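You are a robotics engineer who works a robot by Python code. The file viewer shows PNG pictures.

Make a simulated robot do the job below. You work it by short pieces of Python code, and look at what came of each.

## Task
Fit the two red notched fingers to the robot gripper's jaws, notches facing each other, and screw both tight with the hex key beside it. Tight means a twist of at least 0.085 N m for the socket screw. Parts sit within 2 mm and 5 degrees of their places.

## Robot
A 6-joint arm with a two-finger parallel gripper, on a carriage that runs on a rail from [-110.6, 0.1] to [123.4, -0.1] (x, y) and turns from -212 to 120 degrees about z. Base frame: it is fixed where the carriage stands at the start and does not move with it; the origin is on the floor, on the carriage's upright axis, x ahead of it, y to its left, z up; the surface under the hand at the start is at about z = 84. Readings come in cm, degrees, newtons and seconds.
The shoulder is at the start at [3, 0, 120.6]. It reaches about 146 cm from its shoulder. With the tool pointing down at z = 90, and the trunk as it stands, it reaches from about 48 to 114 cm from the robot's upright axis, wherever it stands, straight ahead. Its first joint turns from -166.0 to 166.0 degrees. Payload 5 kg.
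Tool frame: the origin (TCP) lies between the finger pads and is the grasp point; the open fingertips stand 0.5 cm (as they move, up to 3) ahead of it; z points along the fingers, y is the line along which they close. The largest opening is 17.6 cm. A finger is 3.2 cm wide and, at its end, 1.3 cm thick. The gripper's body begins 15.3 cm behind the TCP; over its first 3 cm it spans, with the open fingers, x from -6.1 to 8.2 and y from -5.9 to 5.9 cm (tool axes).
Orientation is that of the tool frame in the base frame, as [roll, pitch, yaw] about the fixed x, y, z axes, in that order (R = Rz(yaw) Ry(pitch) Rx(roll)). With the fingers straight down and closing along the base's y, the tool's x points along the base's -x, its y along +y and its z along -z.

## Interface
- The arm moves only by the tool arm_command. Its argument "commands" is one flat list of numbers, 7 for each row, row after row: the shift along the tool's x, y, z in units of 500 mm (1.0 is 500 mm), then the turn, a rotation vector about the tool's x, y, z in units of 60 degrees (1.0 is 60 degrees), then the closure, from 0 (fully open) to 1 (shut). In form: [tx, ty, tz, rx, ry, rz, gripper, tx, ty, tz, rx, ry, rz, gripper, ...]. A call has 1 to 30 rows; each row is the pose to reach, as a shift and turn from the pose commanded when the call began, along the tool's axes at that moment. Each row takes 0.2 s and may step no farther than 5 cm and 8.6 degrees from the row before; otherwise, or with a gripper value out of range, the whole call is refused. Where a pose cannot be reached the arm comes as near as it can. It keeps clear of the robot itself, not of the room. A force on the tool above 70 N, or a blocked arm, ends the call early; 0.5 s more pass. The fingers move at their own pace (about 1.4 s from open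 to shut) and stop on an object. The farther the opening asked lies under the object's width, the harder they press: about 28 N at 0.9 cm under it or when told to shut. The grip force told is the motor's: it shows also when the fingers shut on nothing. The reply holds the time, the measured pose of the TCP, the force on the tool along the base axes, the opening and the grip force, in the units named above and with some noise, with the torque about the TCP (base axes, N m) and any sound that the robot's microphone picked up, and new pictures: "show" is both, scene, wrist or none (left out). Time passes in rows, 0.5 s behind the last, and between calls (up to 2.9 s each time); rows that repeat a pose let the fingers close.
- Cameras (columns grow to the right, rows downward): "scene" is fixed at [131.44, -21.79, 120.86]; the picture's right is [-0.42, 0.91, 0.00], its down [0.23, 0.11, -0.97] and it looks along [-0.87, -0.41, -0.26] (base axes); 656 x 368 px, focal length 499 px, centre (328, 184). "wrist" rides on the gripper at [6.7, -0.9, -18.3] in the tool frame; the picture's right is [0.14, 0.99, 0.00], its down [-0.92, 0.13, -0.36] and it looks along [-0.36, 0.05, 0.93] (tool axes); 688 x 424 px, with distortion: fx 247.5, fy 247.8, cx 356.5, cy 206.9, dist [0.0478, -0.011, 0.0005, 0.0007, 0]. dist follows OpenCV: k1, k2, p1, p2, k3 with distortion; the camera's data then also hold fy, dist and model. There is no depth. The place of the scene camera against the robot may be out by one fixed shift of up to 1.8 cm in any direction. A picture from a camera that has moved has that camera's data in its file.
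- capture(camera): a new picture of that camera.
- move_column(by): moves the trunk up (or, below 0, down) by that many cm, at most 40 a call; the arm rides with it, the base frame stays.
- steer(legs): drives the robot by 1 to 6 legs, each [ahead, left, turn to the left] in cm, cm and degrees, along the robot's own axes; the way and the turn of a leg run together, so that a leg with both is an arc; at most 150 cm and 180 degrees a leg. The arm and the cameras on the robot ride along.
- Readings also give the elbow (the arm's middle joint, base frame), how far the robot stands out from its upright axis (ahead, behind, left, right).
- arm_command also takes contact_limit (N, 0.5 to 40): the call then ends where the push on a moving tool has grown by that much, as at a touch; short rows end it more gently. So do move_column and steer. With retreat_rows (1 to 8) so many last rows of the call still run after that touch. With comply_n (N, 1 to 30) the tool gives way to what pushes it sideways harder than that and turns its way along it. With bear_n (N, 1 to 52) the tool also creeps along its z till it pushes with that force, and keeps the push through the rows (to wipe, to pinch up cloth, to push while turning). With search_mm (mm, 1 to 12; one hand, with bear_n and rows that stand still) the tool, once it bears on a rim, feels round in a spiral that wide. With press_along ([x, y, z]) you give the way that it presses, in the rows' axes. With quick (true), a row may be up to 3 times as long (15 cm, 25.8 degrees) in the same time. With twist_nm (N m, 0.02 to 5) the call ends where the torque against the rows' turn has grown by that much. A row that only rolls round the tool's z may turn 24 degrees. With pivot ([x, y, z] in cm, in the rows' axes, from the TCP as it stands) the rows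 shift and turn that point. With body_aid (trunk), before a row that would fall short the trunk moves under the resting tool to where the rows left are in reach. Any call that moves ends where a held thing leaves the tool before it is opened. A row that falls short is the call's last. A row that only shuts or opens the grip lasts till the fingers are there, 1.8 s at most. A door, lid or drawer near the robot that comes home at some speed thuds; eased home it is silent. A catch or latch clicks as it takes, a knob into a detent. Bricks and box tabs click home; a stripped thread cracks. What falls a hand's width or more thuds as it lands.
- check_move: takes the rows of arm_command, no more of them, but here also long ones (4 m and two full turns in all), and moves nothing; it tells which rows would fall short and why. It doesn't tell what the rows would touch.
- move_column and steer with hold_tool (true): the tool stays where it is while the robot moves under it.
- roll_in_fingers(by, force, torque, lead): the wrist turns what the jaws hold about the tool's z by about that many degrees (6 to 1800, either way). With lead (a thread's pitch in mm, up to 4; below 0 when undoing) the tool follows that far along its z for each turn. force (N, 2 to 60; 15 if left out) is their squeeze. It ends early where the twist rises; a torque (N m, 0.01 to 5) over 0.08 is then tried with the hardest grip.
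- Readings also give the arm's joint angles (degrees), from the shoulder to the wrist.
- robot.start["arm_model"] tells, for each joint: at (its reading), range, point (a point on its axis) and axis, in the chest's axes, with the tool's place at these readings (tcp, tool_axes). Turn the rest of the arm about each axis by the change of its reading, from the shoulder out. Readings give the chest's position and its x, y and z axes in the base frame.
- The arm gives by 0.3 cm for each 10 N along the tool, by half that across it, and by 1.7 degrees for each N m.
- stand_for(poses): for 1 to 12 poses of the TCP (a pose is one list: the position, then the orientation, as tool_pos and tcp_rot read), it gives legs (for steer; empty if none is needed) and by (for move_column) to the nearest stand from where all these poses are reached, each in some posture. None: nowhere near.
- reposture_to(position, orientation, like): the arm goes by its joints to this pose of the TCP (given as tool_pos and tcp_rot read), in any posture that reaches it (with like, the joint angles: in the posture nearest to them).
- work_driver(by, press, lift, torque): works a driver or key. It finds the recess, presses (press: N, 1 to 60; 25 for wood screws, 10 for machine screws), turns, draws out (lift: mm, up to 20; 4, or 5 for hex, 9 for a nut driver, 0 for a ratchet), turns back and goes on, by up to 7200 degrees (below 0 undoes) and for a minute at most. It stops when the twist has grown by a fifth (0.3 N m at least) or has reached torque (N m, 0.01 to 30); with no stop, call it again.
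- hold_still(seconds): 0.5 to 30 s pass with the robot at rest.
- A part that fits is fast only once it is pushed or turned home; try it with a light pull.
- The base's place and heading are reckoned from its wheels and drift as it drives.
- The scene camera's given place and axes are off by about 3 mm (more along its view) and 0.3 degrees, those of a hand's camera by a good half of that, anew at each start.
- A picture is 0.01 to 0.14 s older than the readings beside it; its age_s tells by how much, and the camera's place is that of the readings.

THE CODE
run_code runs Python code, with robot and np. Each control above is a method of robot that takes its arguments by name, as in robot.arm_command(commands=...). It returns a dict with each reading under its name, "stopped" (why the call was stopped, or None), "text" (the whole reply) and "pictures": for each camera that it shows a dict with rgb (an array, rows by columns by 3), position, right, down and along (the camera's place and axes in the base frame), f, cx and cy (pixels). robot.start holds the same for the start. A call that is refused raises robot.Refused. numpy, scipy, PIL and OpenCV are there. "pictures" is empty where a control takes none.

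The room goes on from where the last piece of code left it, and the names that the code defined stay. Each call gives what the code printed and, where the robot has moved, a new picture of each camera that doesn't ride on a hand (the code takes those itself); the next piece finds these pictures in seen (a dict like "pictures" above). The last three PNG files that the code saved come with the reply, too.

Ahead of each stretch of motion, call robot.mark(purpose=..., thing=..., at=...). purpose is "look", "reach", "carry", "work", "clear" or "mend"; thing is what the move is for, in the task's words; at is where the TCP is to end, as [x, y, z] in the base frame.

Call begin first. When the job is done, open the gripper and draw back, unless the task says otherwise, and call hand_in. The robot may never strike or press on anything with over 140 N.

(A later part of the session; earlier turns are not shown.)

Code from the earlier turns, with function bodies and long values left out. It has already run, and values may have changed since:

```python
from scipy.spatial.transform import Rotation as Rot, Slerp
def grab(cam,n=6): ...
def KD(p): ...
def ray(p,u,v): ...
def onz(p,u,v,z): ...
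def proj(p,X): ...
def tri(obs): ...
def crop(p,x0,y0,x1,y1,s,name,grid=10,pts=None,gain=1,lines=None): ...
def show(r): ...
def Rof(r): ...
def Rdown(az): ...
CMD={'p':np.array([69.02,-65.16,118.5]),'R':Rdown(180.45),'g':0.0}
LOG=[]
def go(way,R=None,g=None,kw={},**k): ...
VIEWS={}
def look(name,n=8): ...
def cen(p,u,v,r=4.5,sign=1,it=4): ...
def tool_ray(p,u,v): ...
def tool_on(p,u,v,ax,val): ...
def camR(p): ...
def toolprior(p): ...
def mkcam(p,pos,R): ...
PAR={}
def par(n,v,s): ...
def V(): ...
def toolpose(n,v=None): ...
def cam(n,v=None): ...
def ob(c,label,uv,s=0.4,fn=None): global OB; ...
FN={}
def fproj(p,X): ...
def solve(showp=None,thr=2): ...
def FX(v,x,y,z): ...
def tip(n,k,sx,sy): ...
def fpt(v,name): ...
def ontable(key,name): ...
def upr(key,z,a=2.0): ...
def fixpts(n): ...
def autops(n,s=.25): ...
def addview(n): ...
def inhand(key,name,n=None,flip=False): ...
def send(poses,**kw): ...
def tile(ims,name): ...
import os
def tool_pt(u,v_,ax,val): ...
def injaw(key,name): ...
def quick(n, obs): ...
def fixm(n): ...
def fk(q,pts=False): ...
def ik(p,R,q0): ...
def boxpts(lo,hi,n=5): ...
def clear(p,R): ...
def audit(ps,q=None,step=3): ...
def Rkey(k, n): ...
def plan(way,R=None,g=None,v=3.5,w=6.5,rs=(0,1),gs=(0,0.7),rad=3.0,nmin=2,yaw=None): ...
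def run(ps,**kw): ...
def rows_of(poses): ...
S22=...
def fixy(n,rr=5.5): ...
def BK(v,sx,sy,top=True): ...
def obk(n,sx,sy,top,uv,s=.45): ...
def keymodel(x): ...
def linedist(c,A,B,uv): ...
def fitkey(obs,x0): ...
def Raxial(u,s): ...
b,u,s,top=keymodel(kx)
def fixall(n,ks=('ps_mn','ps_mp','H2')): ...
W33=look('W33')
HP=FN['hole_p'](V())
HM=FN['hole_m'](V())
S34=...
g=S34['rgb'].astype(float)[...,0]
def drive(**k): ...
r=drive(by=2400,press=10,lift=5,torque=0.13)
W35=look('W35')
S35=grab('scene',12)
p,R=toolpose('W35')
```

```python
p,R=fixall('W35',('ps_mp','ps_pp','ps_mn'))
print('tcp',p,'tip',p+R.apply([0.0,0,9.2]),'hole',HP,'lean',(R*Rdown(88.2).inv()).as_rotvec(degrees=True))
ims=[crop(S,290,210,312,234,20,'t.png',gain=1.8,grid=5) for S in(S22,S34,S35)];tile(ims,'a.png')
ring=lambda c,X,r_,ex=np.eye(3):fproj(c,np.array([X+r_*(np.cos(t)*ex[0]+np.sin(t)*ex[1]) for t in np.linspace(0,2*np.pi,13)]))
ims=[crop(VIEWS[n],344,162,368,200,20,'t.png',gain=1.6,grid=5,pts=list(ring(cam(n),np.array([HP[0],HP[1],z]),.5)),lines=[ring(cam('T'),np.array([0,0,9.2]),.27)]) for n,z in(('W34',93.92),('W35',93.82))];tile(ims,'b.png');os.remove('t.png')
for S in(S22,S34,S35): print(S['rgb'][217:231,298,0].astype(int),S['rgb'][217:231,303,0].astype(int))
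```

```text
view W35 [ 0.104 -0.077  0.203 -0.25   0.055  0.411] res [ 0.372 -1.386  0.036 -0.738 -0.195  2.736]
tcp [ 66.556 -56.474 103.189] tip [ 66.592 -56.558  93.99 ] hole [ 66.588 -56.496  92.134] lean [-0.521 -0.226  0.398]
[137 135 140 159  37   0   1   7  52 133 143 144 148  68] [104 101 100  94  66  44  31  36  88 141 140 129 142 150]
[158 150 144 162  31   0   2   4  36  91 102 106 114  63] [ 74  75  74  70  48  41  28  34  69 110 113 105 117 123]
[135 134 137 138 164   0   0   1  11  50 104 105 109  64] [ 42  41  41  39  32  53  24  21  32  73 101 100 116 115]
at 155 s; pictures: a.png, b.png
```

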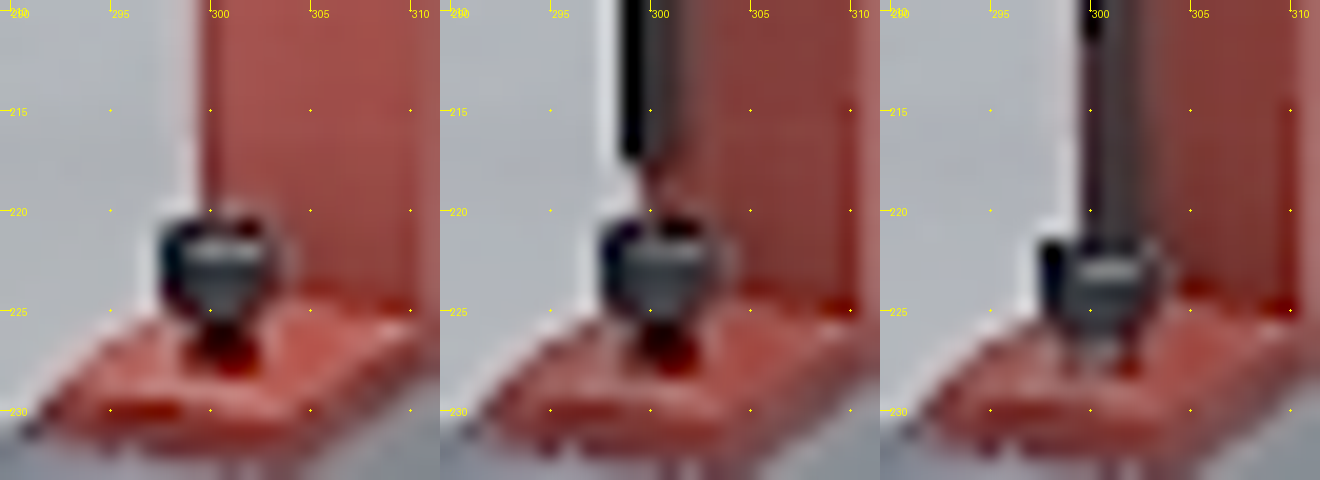

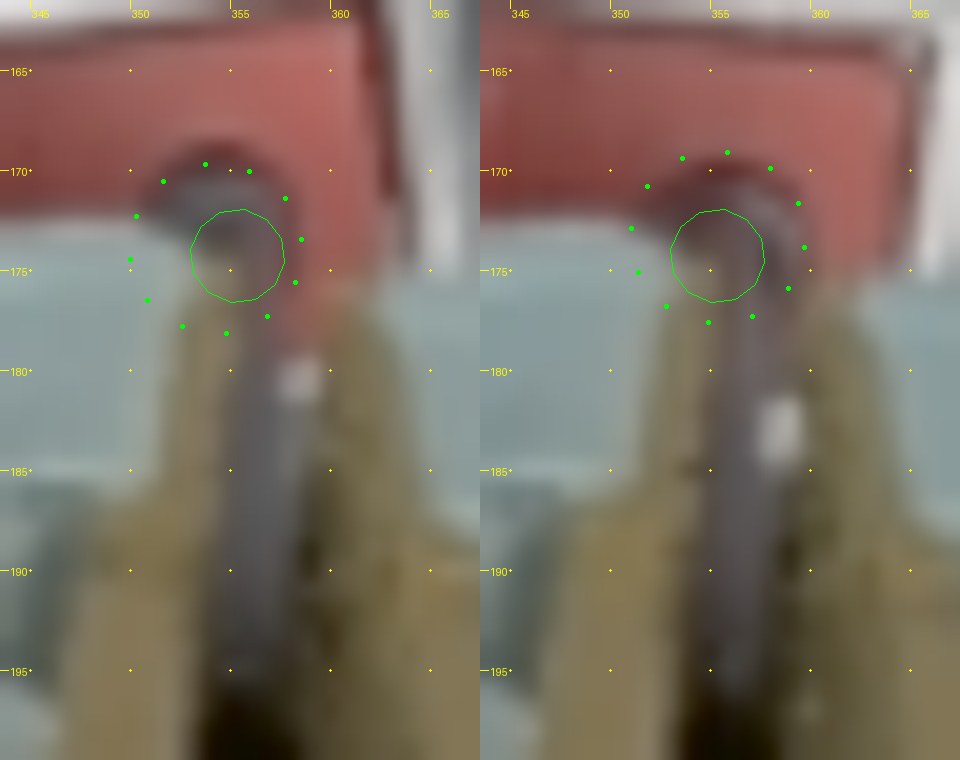

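```python
PAR['v_W35'][0][:]=0
p,R=fixall('W35',('ps_mp','ps_pp'))
print('tcp',p,'tip',p+R.apply([0.0,0,9.2]),'hole',HP,'lean',(R*Rdown(88.2).inv()).as_rotvec(degrees=True))
def keycol(S,rows,u0):
    # darkness-weighted column of the key's shaft against the key-free picture
    out=[]
    for y in rows:
        x=np.arange(int(round(u0))-4,int(round(u0))+5);bg=S22['rgb'][y,x].astype(float).mean(1);a=S['rgb'][y,x].astype(float).mean(1)
        k=np.median((a/bg)[[0,1,-2,-1]]);w=np.clip(1-a/(bg*k),0,1);w[w<.2]=0;out.append((w*x).sum()/w.sum())
    return np.array(out)
for n,S in(('W34',S34),('W35',S35)):
    p_,R_=toolpose(n);pr=fproj(cam('S'),p_+R_.apply([[0,0,4],[0,0,6],[0,0,8.5]]));print(pr.ravel());print(keycol(S,range(187,217,2),300.5))
```

```text
view W35 [ 0.036 -0.036  0.005 -0.051 -0.053  0.015] res [0.    0.071 0.078 0.02 ]
tcp [ 66.489 -56.433 102.991] tip [ 66.542 -56.485  93.792] hole [ 66.588 -56.496  92.134] lean [-0.323 -0.333  0.001]
[300.221 185.949 300.419 198.565 300.664 214.097]
[299.991 300.232 299.994 299.997 299.996 299.983 300.168 299.825 300.618
 300.629 300.593 300.603 300.619 300.608 300.454]
[300.733 189.783 300.826 202.324 300.94  217.77 ]
[301.045 300.994 300.996 301.233 300.997 300.985 300.975 300.91  301.388
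 301.351 301.345 301.283 301.074 301.577 301.609]
at 155 s; pictures: none, as the robot has not moved
```

```python
CMD.update(p=p.copy(),R=R)
robot.mark(purpose='work',thing='socket screw, with the hex key',at=[66.6,-56.49,102.55])
AZ=88.2
def roll(steps,dz=None,**kw):
    global AZ
    a=np.cumsum(steps);dz=np.zeros(len(a)) if dz is None else dz
    rows=[]
    for ai,zi in zip(a,dz): rows+=[0,0,float(zi)/50,0,0,float(ai)/60,1.0]
    r=robot.arm_command(commands=rows,**kw)
    m=r['tcp_rot'][2];want=AZ-a[-1]
    AZ=want if r['stopped'] is None else AZ-(r['joint angles'][6]-LOG[-1][1]['joint angles'][6])
    CMD['R']=Rdown(AZ);CMD['p']=np.array([CMD['p'][0],CMD['p'][1],r['tool_pos'][2]-0.03*max(0,r['contact_force'][2]-.5) if kw else CMD['p'][2]-dz[-1]])
    LOG.append((dict(CMD),{k:v for k,v in r.items() if k!='pictures'}));show(r);print('   AZ',AZ)
    for l in r['text'].split('\n')[14:]:
        if not l.startswith('chest'): print('   >',l)
    return r
r=send([(np.array([66.60,-56.49,102.98]),Rdown(AZ),1.0)])
r=roll([0,2,4]+[6]*11+[10]*8+[4],bear_n=6,twist_nm=0.1)
S36=grab('scene',12);W36=look('W36');p,R=toolpose('W36')
crop(S36,275,160,335,245,11,'c.png',pts=fproj(cam('S'),p+R.apply([[0,0,4],[0,0,6],[0,0,9.2]])))
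crop(W36,290,105,430,275,6,'b.png',gain=1.3,pts=list(fproj(cam('T'),[[0,0,9.25],[-3.33,0,0]]))+list(fixpts('W36')))
```

```text
{'stopped': None, 'time_s': 155.8, 'tool_pos': [66.7, -56.53, 103.01], 'tcp_rot': [-180.0, -0.2, 88.3], 'contact_force': [0.1, -1.2, -0.6], 'ft_torque': [0.05, 0.05, 0.0], 'finger_gap': 0.46, 'grasp_force': 25.3, 'joint angles': [89.7, 26.0, 0.0, 128.8, -0.1, 25.4, 2.5]}
  cmd [ 66.6  -56.49 102.98] meas-cmd [ 0.1  -0.04  0.03] [ 0.2   -0.006  0.1  ]
{'stopped': None, 'time_s': 161.1, 'tool_pos': [66.63, -56.64, 102.98], 'tcp_rot': [179.7, -0.1, -67.6], 'contact_force': [-1.0, -0.8, 5.2], 'ft_torque': [0.2, 0.1, -0.04], 'finger_gap': 0.46, 'grasp_force': 24.8, 'joint angles': [89.5, 26.0, 0.0, 129.0, -0.6, 24.9, 159.1]}
   AZ -67.8
at 161 s; pictures: scene, c.png, b.png
```

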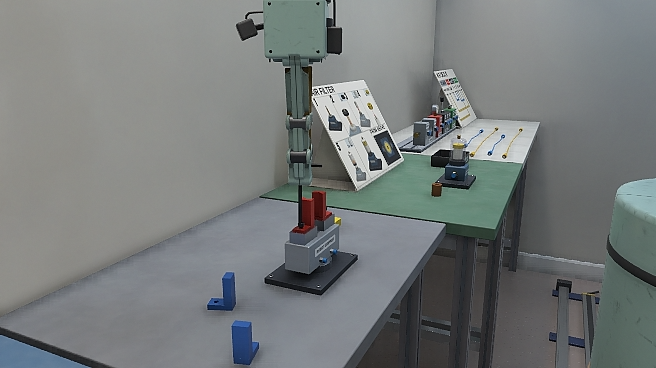

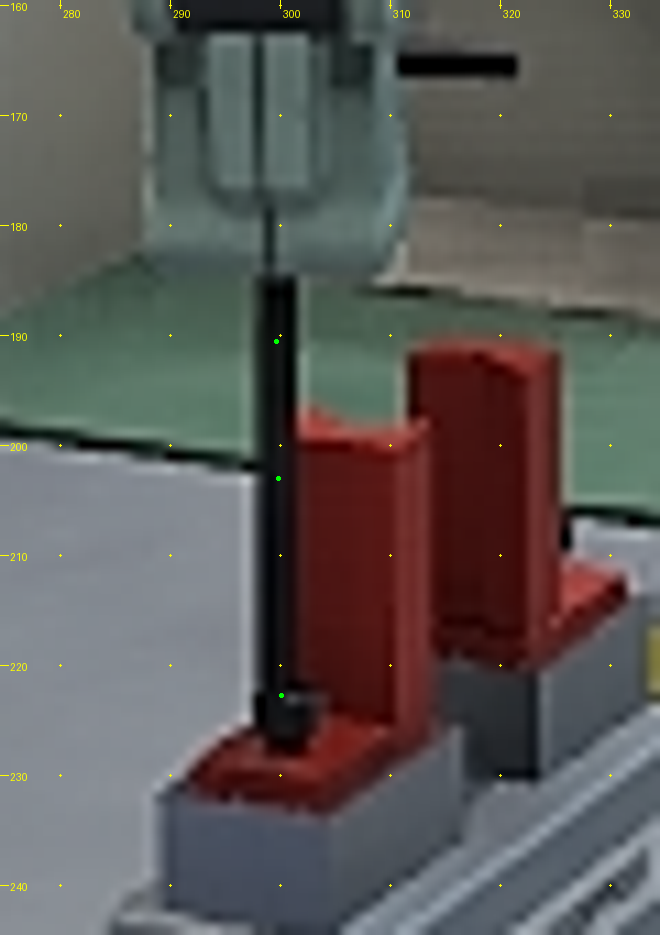

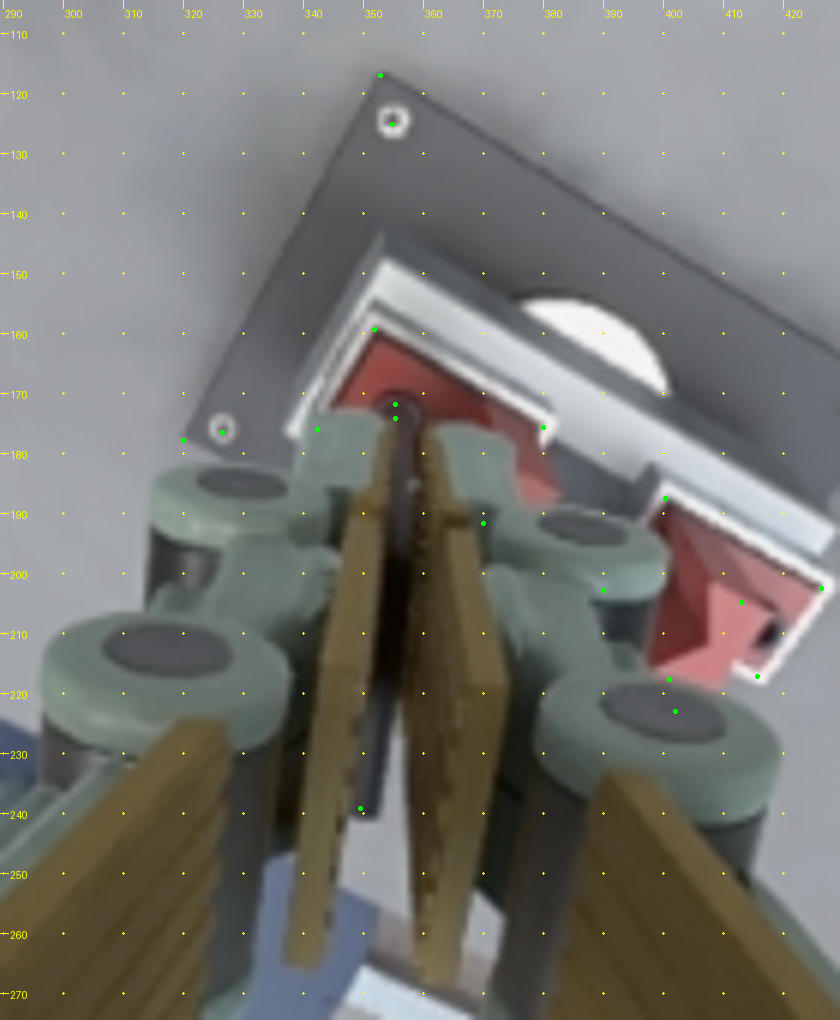

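```python
v=V()
for n,ks in(('W34',('ps_mp','ps_pp')),('W35',('ps_mp','ps_pp')),('W36',('ps_pn','ps_pp','ps_mn'))):
    addview(n);c=cam(n)
    for k in ks:
        X=FN[k](v);d=np.dot(X-c['position'],c['along']);q=cen(VIEWS[n],*fproj(c,X)[0],0.36*247.5/d+(1.2 if (n,k)==('W36','ps_pp') else 2.0),it=8);print(n,k,q-fproj(c,X)[0]);ob(n,k,q,.2)
solve(['m_p','m_r','fix','hole','v_W34','v_W35','v_W36','s_p','s_r']);v=V();HP=FN['hole_p'](v);HM=FN['hole_m'](v);print(HP,HM)
for n in('W34','W35','W36'):
    p,R=toolpose(n);print(n,p,'tip',p+R.apply([0,0,9.2]),fproj(cam('S'),p+R.apply([0,0,9.2])))
ims=[crop(S,290,210,312,234,20,'t.png',gain=1.8,grid=5,pts=fproj(cam('S'),[[HP[0],HP[1],93.7]])) for S in(S34,S35,S36)];tile(ims,'a.png')
ims=[crop(VIEWS[n],344,162,368,200,20,'t.png',gain=1.6,grid=5,pts=list(ring(cam(n),np.array([HP[0],HP[1],z]),.5)),lines=[ring(cam('T'),np.array([0,0,9.2]),.27)]) for n,z in(('W35',93.8),('W36',93.75))];tile(ims,'b.png');os.remove('t.png')
print(keycol(S36,range(187,221,2),300))
for row in(186,192,198,204,210,216,220): print(row,S36['rgb'][row,295:306,0].astype(int))
```

```text
W34 ps_mp [ 0.263 -0.083]
W34 ps_pp [-0.107  0.046]
W35 ps_mp [-0.409 -0.535]
W35 ps_pp [-0.397 -0.441]
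W36 ps_pn [ 0.399 -0.384]
W36 ps_pp [-0.189 -0.691]
W36 ps_mn [ 0.129 -0.517]
s_p [ 0.022 -0.112 -1.477] +- [0.111 0.141 0.145]
s_r [-0.11   0.118 -0.384] +- [0.097 0.078 0.093]
m_p [ 0.075  0.018 -0.118] +- [0.028 0.027 0.046]
m_r [-0.062 -0.124  0.06 ] +- [0.054 0.054 0.058]
fix [ 62.393 -56.494  -0.055] +- [0.018 0.017 0.063]
hole [ 4.195 92.134] +- [0.013 0.051]
v_W34 [0.003 0.005 0.028 0.018 0.018 0.008] +- [0.041 0.04  0.054 0.111 0.108 0.103]
v_W35 [ 0.038 -0.031  0.002 -0.046 -0.057  0.013] +- [0.04  0.039 0.053 0.112 0.109 0.102]
v_W36 [-0.011  0.043  0.007  0.065  0.023  0.063] +- [0.041 0.04  0.05  0.111 0.109 0.095]
  res S Bul2 [-1.102  0.058]
chi2 184.6999574484931 n 536
[ 66.588 -56.498  92.134] [ 58.198 -56.49   92.134]
W34 [ 66.734 -56.412 103.66 ] tip [ 66.729 -56.413  94.46 ] [[300.765 218.37 ]]
W35 [ 66.49  -56.429 102.989] tip [ 66.544 -56.48   93.789] [[301.   222.06]]
W36 [ 66.676 -56.512 102.911] tip [ 66.63  -56.531  93.711] [[300.456 222.654]]
[299.759 299.685 299.638 299.655 299.683 299.688 299.575 299.465 300.171
 300.085 299.799 300.069 299.813 300.078 299.773 300.142 299.933]
186 [71 72 78 39  0  3  0 94 73 68 72]
192 [ 87  91 103  36  13  20   1 124  94  90  92]
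198 [ 90  90 110  41  13  28  32 165 160 153 135]
204 [135 138 161  60   8  25  28  69  76  81  82]
210 [134 135 159  57   4  20  26  68  74  79  78]
216 [130 131 154  58   4  22  26  61  70  74  76]
220 [131 131 154  58   4  22  28  57  61  64  66]
at 161 s; pictures: a.png, b.png
```

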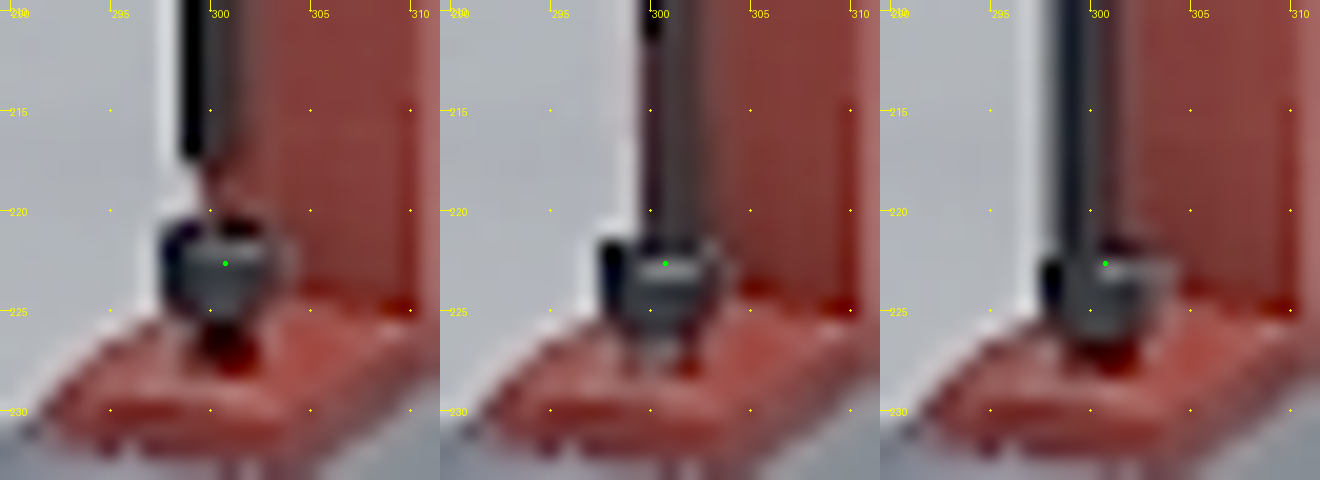

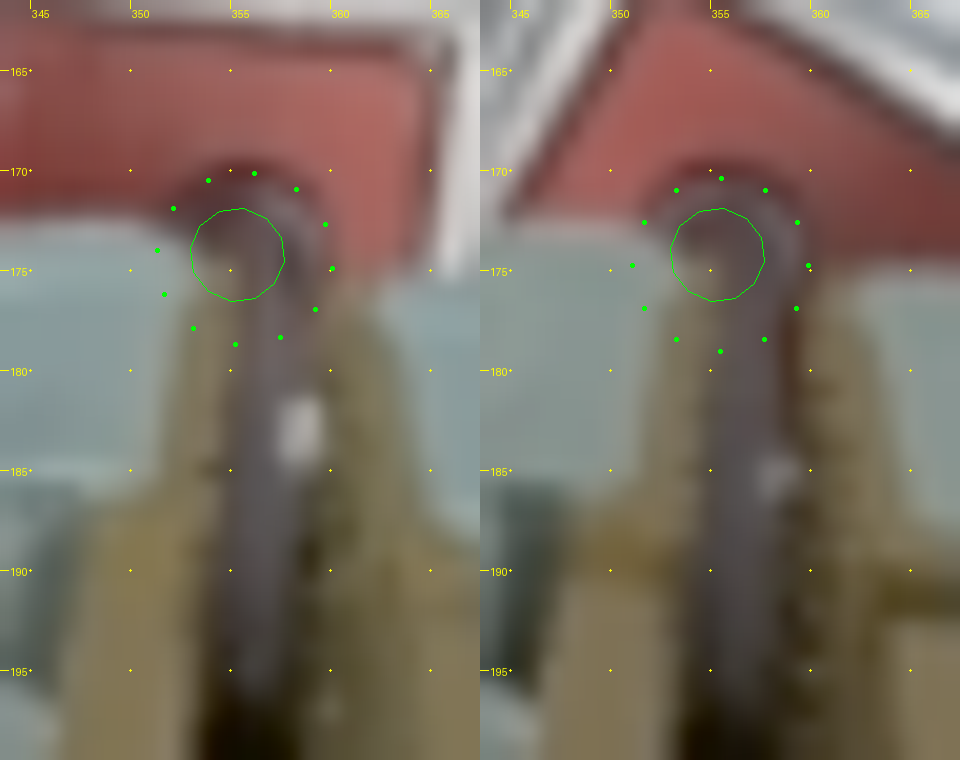

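```python
r=robot.hold_still(seconds=0.5);print(r['text'])
LOG.append((dict(CMD),{k:v for k,v in r.items() if k!='pictures'}))
S37=grab('scene',12);W37=look('W37');p,R=fixall('W37',('ps_pn','ps_mn'));print(p,p+R.apply([0,0,9.1]))
for row in(186,192,198,204,210,216,220,224): print(row,S37['rgb'][row,295:306,0].astype(int))
crop(S37,275,150,335,245,10,'c.png',pts=fproj(cam('S'),p+R.apply([[0,0,4],[0,0,9.1],[-3.33,0,0],[-2,0,0],[1.57,1,2.7],[-1.57,1,2.7]])))
```

```text
time_s: 161.6
tool_pos: [66.63, -56.65, 102.98]
tcp_rot: [179.9, 0.1, -67.8]
contact_force: [-1.4, 0.3, 4.3]
mean force: [-1.35, 0.23, 5.4]
ft_torque: [0.05, 0.13, 0.0]
finger_gap: 0.46
grasp_force: 24.7
joint angles: [89.5, 26.1, 0.0, 128.9, -0.6, 25.0, 159.1]
elbow: [66.52, -32.64, 176.99]
trunk travel left (down, up): [-17.3, 17.7]
robot x, y, heading: [62.73, -0.37, 0.5]
stands out: [83.6, 196.6, 33.0, 64.8]
chest position: [62.79, 0.05, 120.52]
chest axes: [[1.0, 0.0074, 0.0], [-0.0074, 1.0, -0.0001], [0.0, 0.0001, 1.0]]
view W37 [-0.004  0.029  0.009  0.039  0.013  0.009] res [-0.072  0.048  0.049  0.022]
[ 66.684 -56.535 102.911] [ 66.646 -56.537  93.811]
186 [71 72 81 31  4  7  0 96 74 69 72]
192 [ 86  91 103  36  11  20   0 123  94  90  92]
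198 [ 90  90 109  40  15  31  31 165 160 153 135]
204 [135 137 160  59  10  26  30  69  75  80  82]
210 [134 135 158  58   3  20  26  68  75  78  79]
216 [130 131 154  59   3  21  25  61  70  74  74]
220 [131 132 153  59   3  21  23  58  61  64  67]
224 [136 142 158   0  16  17  14   9  41  65  52]
at 162 s; pictures: scene, c.png
```

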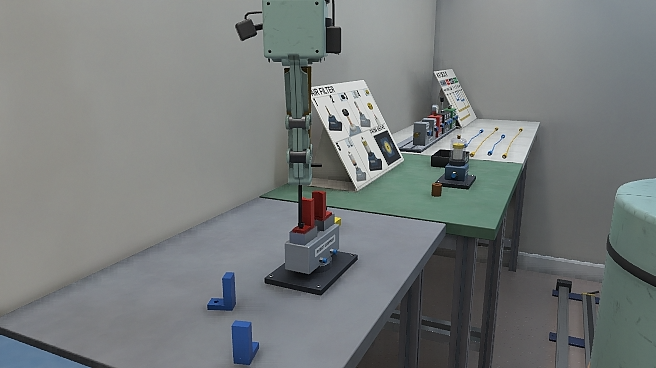

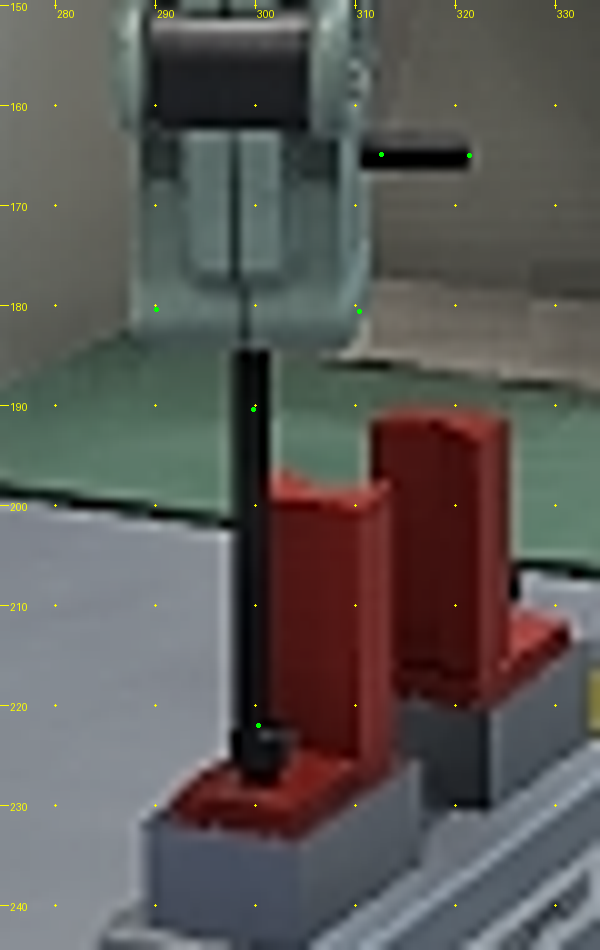

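```python
E=np.array([0.065,0,9.1])
def roll(steps,dz=None,shift=(0,0),ns=2,**kw):
    # roll about the key's tip; shift (base x, y) is made over the first ns rows; dz is along the tool
    global AZ
    a=np.cumsum(steps);dz=np.zeros(len(a)) if dz is None else dz
    sh=Rdown(AZ).inv().apply([shift[0],shift[1],0]);rows=[]
    for i,(ai,zi) in enumerate(zip(a,dz)):
        d=sh*min(1,(i+1)/ns)+E-Rot.from_euler('z',ai,degrees=True).apply(E)+[0,0,zi]
        rows+=[float(x) for x in d/50]+[0,0,float(ai)/60,1.0]
    r=robot.arm_command(commands=rows,**kw)
    AZ=AZ-a[-1] if r['stopped'] is None else AZ-(r['joint angles'][6]-LOG[-1][1]['joint angles'][6])
    CMD['R']=Rdown(AZ);CMD['p']=np.array(r['tool_pos'],float)
    LOG.append((dict(CMD),{k:v for k,v in r.items() if k!='pictures'}));show(r);print('   AZ',AZ,r.get('mean force'))
    for l in r['text'].split('\n')[14:]:
        if not l.startswith('chest'): print('   >',l)
    return r
def check(n,H,box=(275,160,335,245)):
    W=look(n);S=grab('scene',10);v=V();c=cam(n);o=[]
    for k in('ps_pn','ps_pp','ps_mn','ps_mp'):
        X=FN[k](v);d=np.dot(X-c['position'],c['along']);uv=fproj(c,X)[0]
        if uv[1]>160 and 290<uv[0]<425 or uv[1]<8: continue
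        if np.dot((X-FX(v,0,0,0))[1],(c['position']-FX(v,0,0,0))[1])<-8: continue
        q=cen(W,*uv,0.36*247.5/d+2,it=8)
        if np.hypot(*(q-uv))<2: o.append((X,q,.2))
    p,R=quick(n,o) if o else toolpose(n)
    print(n,'tcp',p,'tip-hole',p+R.apply(E)-H,'lean',(R*Rdown(AZ).inv()).as_rotvec(degrees=True))
    tile([crop(S,*box,9,'t.png',gain=1.4,pts=fproj(cam('S'),p+R.apply([[0,0,4],E]))),crop(W,325,150,390,250,8,'t.png',gain=1.4,pts=fproj(cam('T'),[E,[-3.33,0,0]]))],'a.png');os.remove('t.png')
    VIEWS[n]['S']=S;return p,R
robot.mark(purpose='mend',thing='socket screw, with the hex key',at=[66.56,-56.44,102.6])
r=roll([0,0,0]+[-5]*13,shift=(-.13,.11),ns=3,bear_n=5,twist_nm=0.15)
p,R=check('W38',HP)
```

```text
{'stopped': None, 'time_s': 165.3, 'tool_pos': [66.45, -56.43, 102.63], 'tcp_rot': [179.3, -0.1, -2.9], 'contact_force': [0.5, 0.6, 7.1], 'ft_torque': [-0.17, -0.15, -0.04], 'finger_gap': 0.46, 'grasp_force': 25.2, 'joint angles': [90.0, 26.2, 0.0, 129.5, 0.4, 23.7, 92.9]}
   AZ -2.799999999999997 None
view W38 [-0.029 -0.028  0.001 -0.037  0.041  0.028] res [ 0.01  -0.054  0.029  0.099]
W38 tcp [ 66.412 -56.354 102.592] tip-hole [-0.092  0.037  1.359] lean [-0.652 -0.12  -0.068]
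at 165 s; pictures: scene, a.png
```

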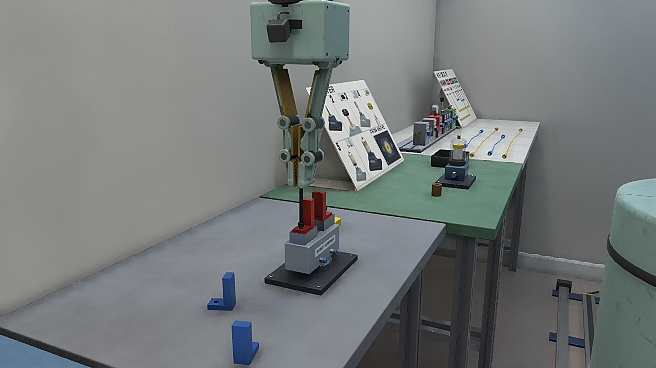

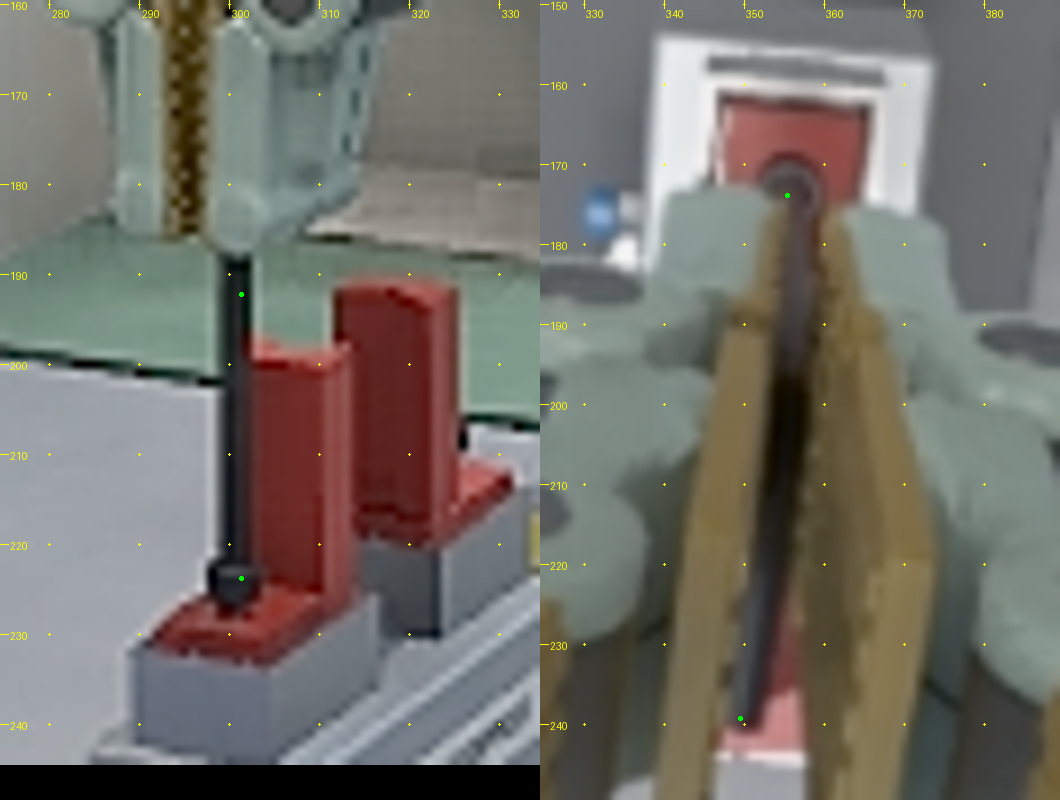

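```python
robot.mark(purpose='work',thing='socket screw, with the hex key',at=[66.56,-56.44,102.55])
r=roll([4,10,14,14,14,10,4,0,0],shift=(.07,-.08),ns=2,bear_n=5,twist_nm=0.1)
p,R=check('W39',HP)
```

```text
{'stopped': None, 'time_s': 167.3, 'tool_pos': [66.6, -56.35, 102.5], 'tcp_rot': [180.0, -0.2, -72.8], 'contact_force': [-0.4, 0.4, 3.7], 'ft_torque': [0.05, 0.03, -0.03], 'finger_gap': 0.46, 'grasp_force': 25.2, 'joint angles': [89.9, 26.3, 0.0, 129.3, 0.2, 24.3, 163.3]}
   AZ -72.8 [-0.55, 0.33, 5.23]
view W39 [-0.002 -0.044  0.003 -0.064  0.011 -0.07 ] res [ 0.047 -0.136 -0.017  0.088]
W39 tcp [ 66.584 -56.378 102.545] tip-hole [0.032 0.019 1.311] lean [-0.243 -0.105 -0.188]
at 167 s; pictures: scene, a.png
```

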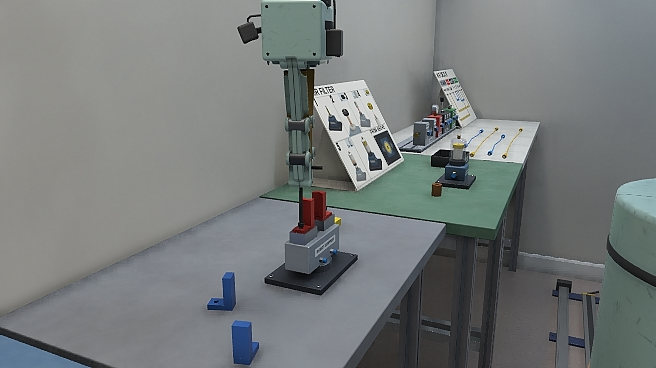

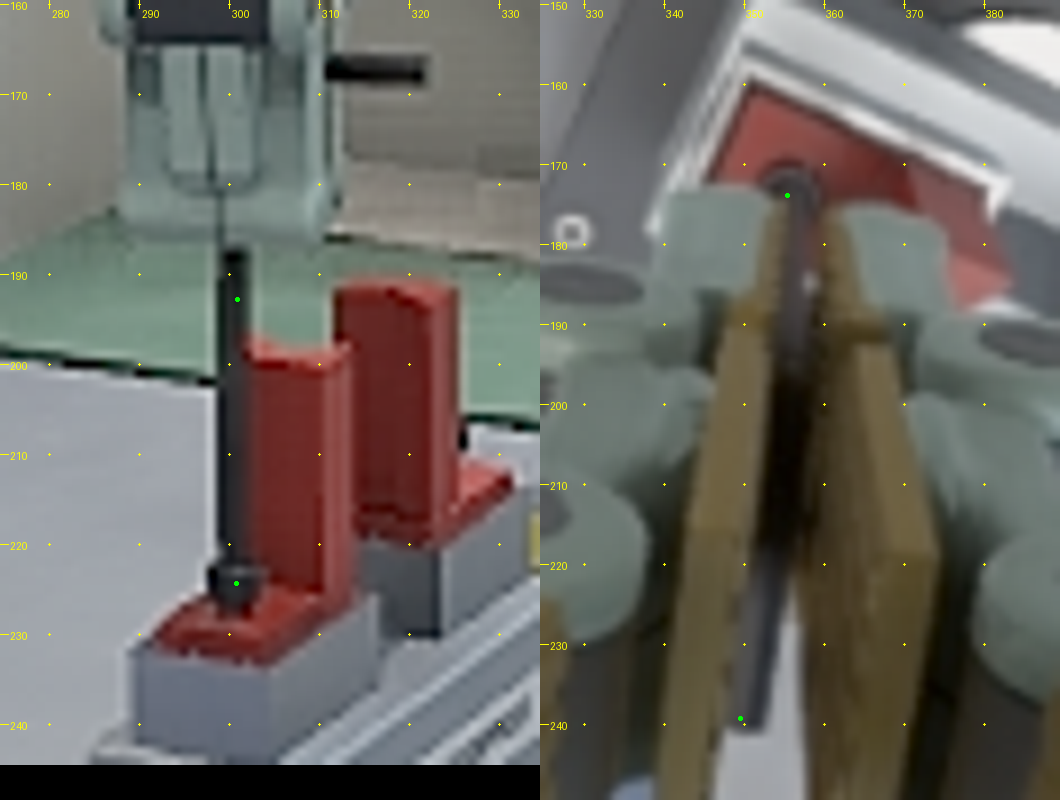

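```python
def rewind(total=303):
    st=[-1.5,-1.5,0];rest=total-3;n=int(np.ceil((rest-22)/23.5));st+=[-11]+[-(rest-22)/n]*n+[-11]
    return roll(st,dz=np.array([-.2,-.5]+[-.72]*(len(st)-2)))
r=rewind()
p,R=check('W40',HP)
```

```text
{'stopped': None, 'time_s': 171.9, 'tool_pos': [66.64, -56.61, 103.07], 'tcp_rot': [179.9, 0.1, -130.0], 'contact_force': [0.4, 0.4, 0.2], 'ft_torque': [0.0, 0.01, 0.02], 'finger_gap': 0.46, 'grasp_force': 25.2, 'joint angles': [89.7, 25.9, 0.0, 128.8, 0.0, 25.3, -139.1]}
   AZ 230.2 None
view W40 [-0.025 -0.025 -0.009 -0.034  0.038 -0.043] res [ 0.005 -0.098  0.007  0.038]
W40 tcp [ 66.672 -56.531 103.041] tip-hole [ 0.03  -0.066  1.806] lean [ 0.105  0.078 -0.288]
at 172 s; pictures: scene, a.png
```

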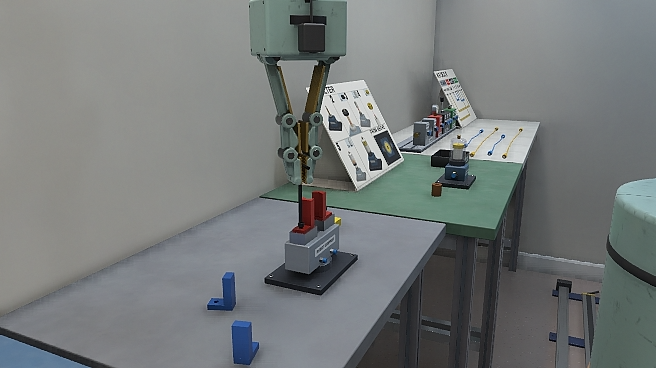

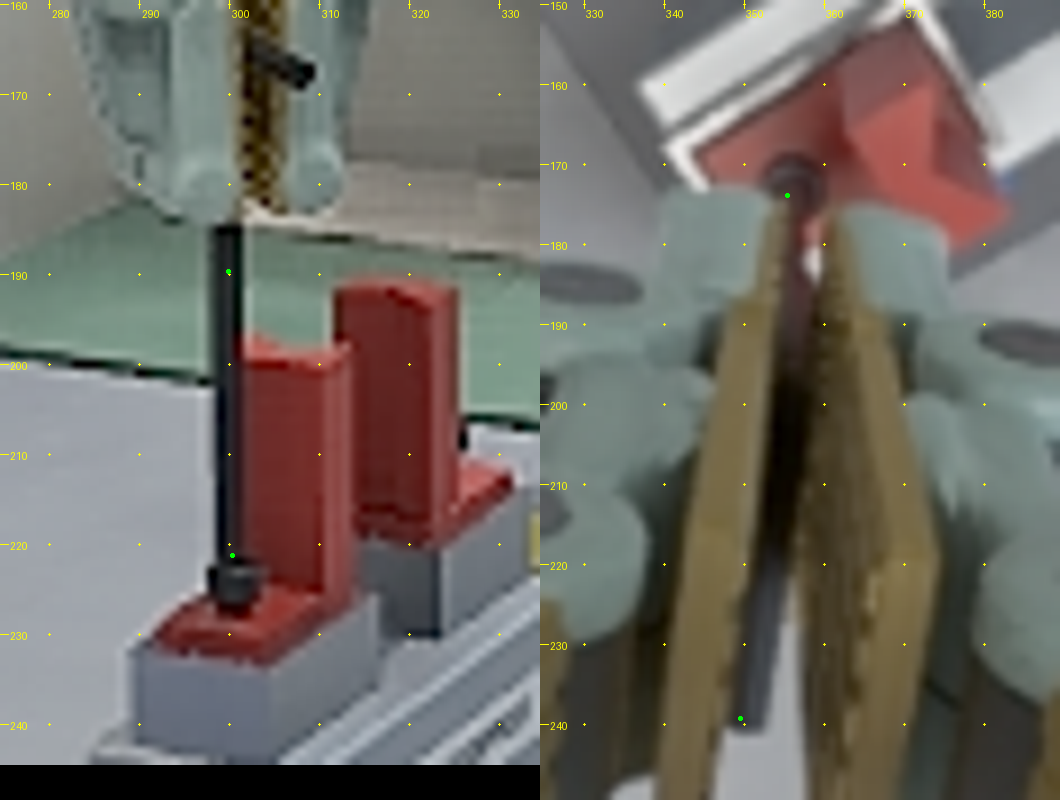

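```python
def stroke(total=303,mx=14,shift=(0,0),tw=0.1):
    st=[0,0,1,3,6,10];rest=total-sum(st)-6;n=int(np.ceil(rest/mx));st+=[rest/n]*n+[6,0,0]
    return roll(st,shift=shift,ns=1,bear_n=5,twist_nm=tw)
r=stroke(shift=(-.01,.05))
p,R=check('W41',HP)
```

```text
{'stopped': None, 'time_s': 178.5, 'tool_pos': [66.51, -56.47, 102.49], 'tcp_rot': [-179.9, -0.5, -73.4], 'contact_force': [1.2, 0.7, 5.7], 'ft_torque': [-0.13, -0.06, 0.03], 'finger_gap': 0.46, 'grasp_force': 24.4, 'joint angles': [89.9, 26.3, 0.0, 129.5, 0.5, 23.8, 163.5]}
   AZ -72.80000000000001 [0.39, -0.03, 4.93]
view W41 [-0.019 -0.002 -0.011  0.001  0.019 -0.053] res [ 0.095 -0.028 -0.071  0.032]
W41 tcp [ 66.564 -56.36  102.459] tip-hole [0.024 0.001 1.226] lean [-0.468 -0.184 -0.633]
at 179 s; pictures: scene, a.png
```

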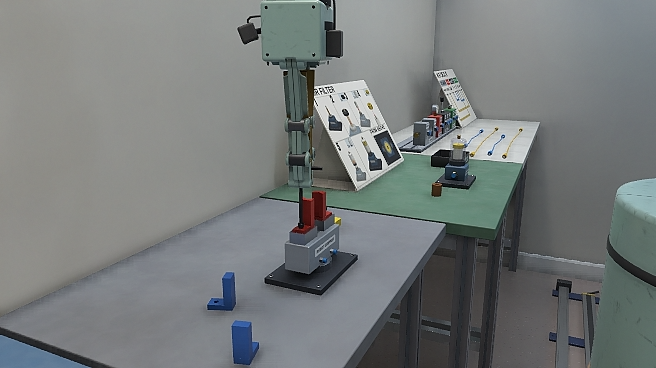

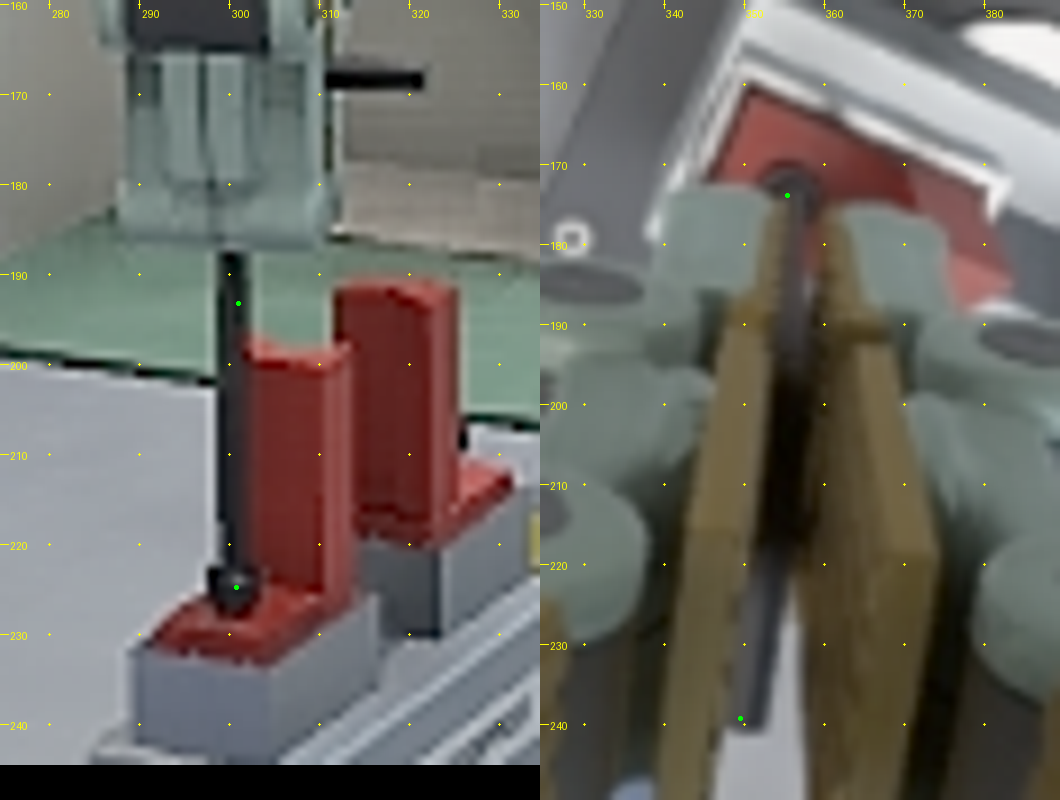

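```python
REF=np.array([0.02,0.0])
def aim(n,H):
    p,R=check(n,H);d=REF-(p+R.apply(E)-H)[:2];d=d*0.7 if np.linalg.norm(d)<.12 else d*.9;print('shift',d);return d
r=rewind();d=aim('W42',HP)
if np.linalg.norm(d)<.2:
    r=stroke(shift=d);p,R=check('W43',HP)
```

```text
{'stopped': None, 'time_s': 183.1, 'tool_pos': [66.63, -56.49, 102.97], 'tcp_rot': [179.9, -0.2, -130.2], 'contact_force': [-0.3, 0.3, -0.8], 'ft_torque': [-0.01, 0.01, 0.04], 'finger_gap': 0.46, 'grasp_force': 24.3, 'joint angles': [89.6, 25.9, 0.0, 129.1, -0.4, 24.9, -138.7]}
   AZ 230.2 None
view W42 [-0.03   0.042 -0.017  0.067  0.039 -0.013] res [ 0.115 -0.018 -0.036  0.033]
W42 tcp [ 66.662 -56.416 102.96 ] tip-hole [-0.001  0.02   1.726] lean [-0.075  0.211 -0.396]
shift [ 0.015 -0.014]
{'stopped': None, 'time_s': 189.7, 'tool_pos': [66.61, -56.48, 102.44], 'tcp_rot': [-180.0, -0.1, -73.1], 'contact_force': [0.5, -0.6, 3.1], 'ft_torque': [0.04, -0.05, 0.02], 'finger_gap': 0.46, 'grasp_force': 24.7, 'joint angles': [89.8, 26.5, 0.0, 129.3, 0.0, 24.1, 163.7]}
   AZ -72.80000000000001 [0.45, -0.11, 4.84]
view W43 [-0.001 -0.054 -0.014 -0.072 -0.012  0.056] res [ 0.036  0.026 -0.001 -0.109]
W43 tcp [ 66.591 -56.428 102.361] tip-hole [ 0.018 -0.014  1.126] lean [-0.136  0.027 -0.296]
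at 190 s; pictures: scene, a.png
```

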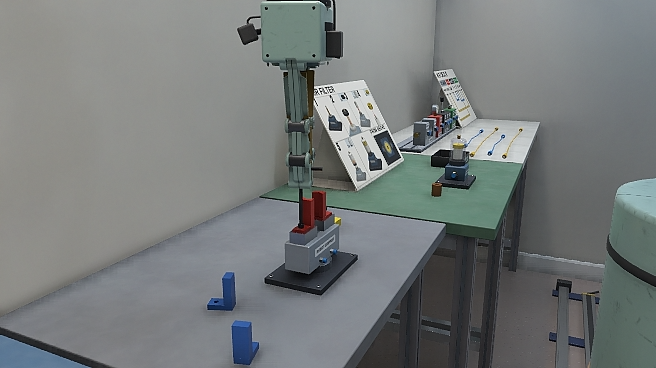

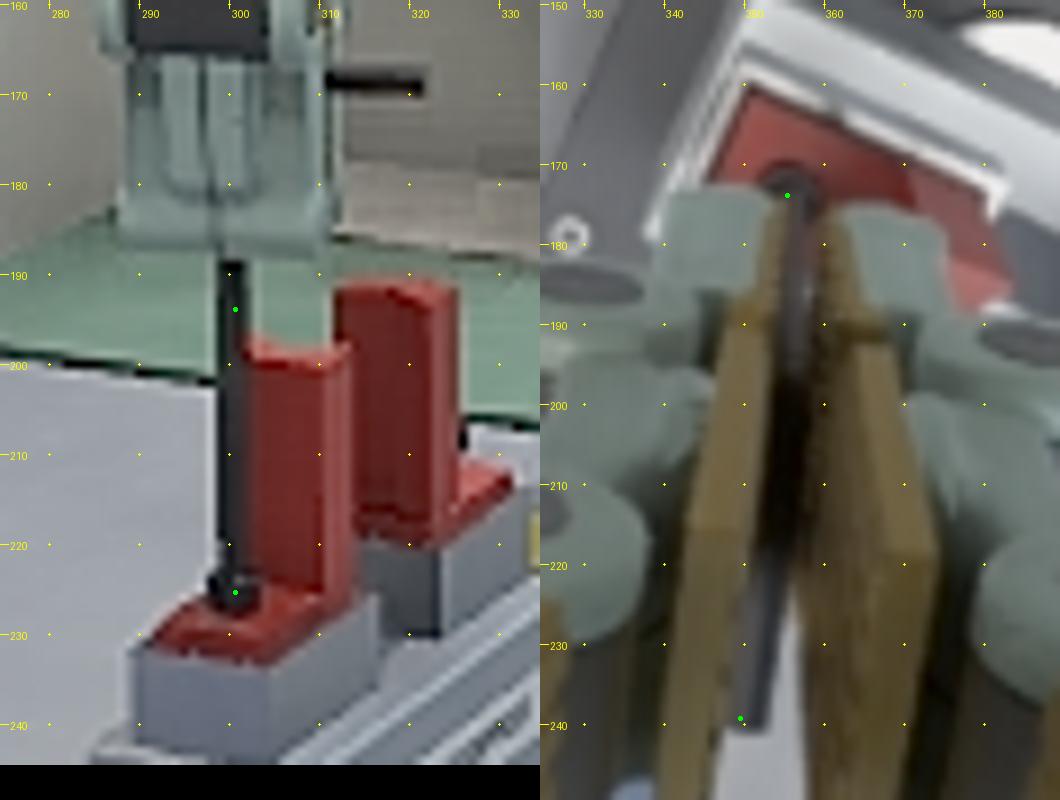

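```python
r=rewind();d=aim('W44',HP)
if np.linalg.norm(d)<.2:
    r=roll([0,0,1,3,6,10]+[12]*8+[8]*4+[6]*12,shift=d,ns=1,bear_n=5,twist_nm=0.09)
    if r['stopped'] is None and r['tool_pos'][2]<102.5:
        r=roll([3]+[5]*16+[0,0],bear_n=5,twist_nm=0.09)
    p,R=check('W45',HP)
```

```text
{'stopped': None, 'time_s': 194.2, 'tool_pos': [66.61, -56.42, 102.88], 'tcp_rot': [180.0, 0.0, -130.1], 'contact_force': [-0.4, 0.3, 0.2], 'ft_torque': [0.01, 0.01, -0.03], 'finger_gap': 0.46, 'grasp_force': 24.6, 'joint angles': [89.8, 26.0, 0.0, 129.0, 0.1, 25.1, -139.3]}
   AZ 230.2 None
view W44 [-0.004  0.002  0.006  0.001  0.009 -0.02 ] res [-0.031 -0.007  0.035  0.009]
W44 tcp [ 66.614 -56.398 102.893] tip-hole [-0.014  0.052  1.659] lean [ 0.014 -0.012 -0.316]
shift [ 0.024 -0.036]
{'stopped': None, 'time_s': 200.7, 'tool_pos': [66.54, -56.47, 102.27], 'tcp_rot': [179.8, 0.0, 10.1], 'contact_force': [0.2, -0.2, 3.5], 'ft_torque': [0.0, -0.01, -0.02], 'finger_gap': 0.46, 'grasp_force': 24.6, 'joint angles': [89.8, 26.5, 0.0, 129.3, 0.0, 23.9, 80.6]}
   AZ 10.199999999999989 None
{'stopped': None, 'time_s': 204.6, 'tool_pos': [66.55, -56.42, 102.24], 'tcp_rot': [-179.9, -0.2, -73.4], 'contact_force': [0.9, 0.0, 2.5], 'ft_torque': [0.06, -0.01, -0.02], 'finger_gap': 0.46, 'grasp_force': 24.2, 'joint angles': [89.9, 26.6, 0.0, 129.3, 0.3, 24.0, 163.7]}
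   AZ -72.80000000000001 [0.19, 0.26, 5.99]
view W45 [-0.01  -0.072  0.028 -0.111  0.041  0.02 ] res [-0.08  -0.091  0.145  0.023]
W45 tcp [ 66.589 -56.368 102.233] tip-hole [0.031 0.025 0.999] lean [-0.268 -0.074 -0.55 ]
at 205 s; pictures: scene, a.png
```

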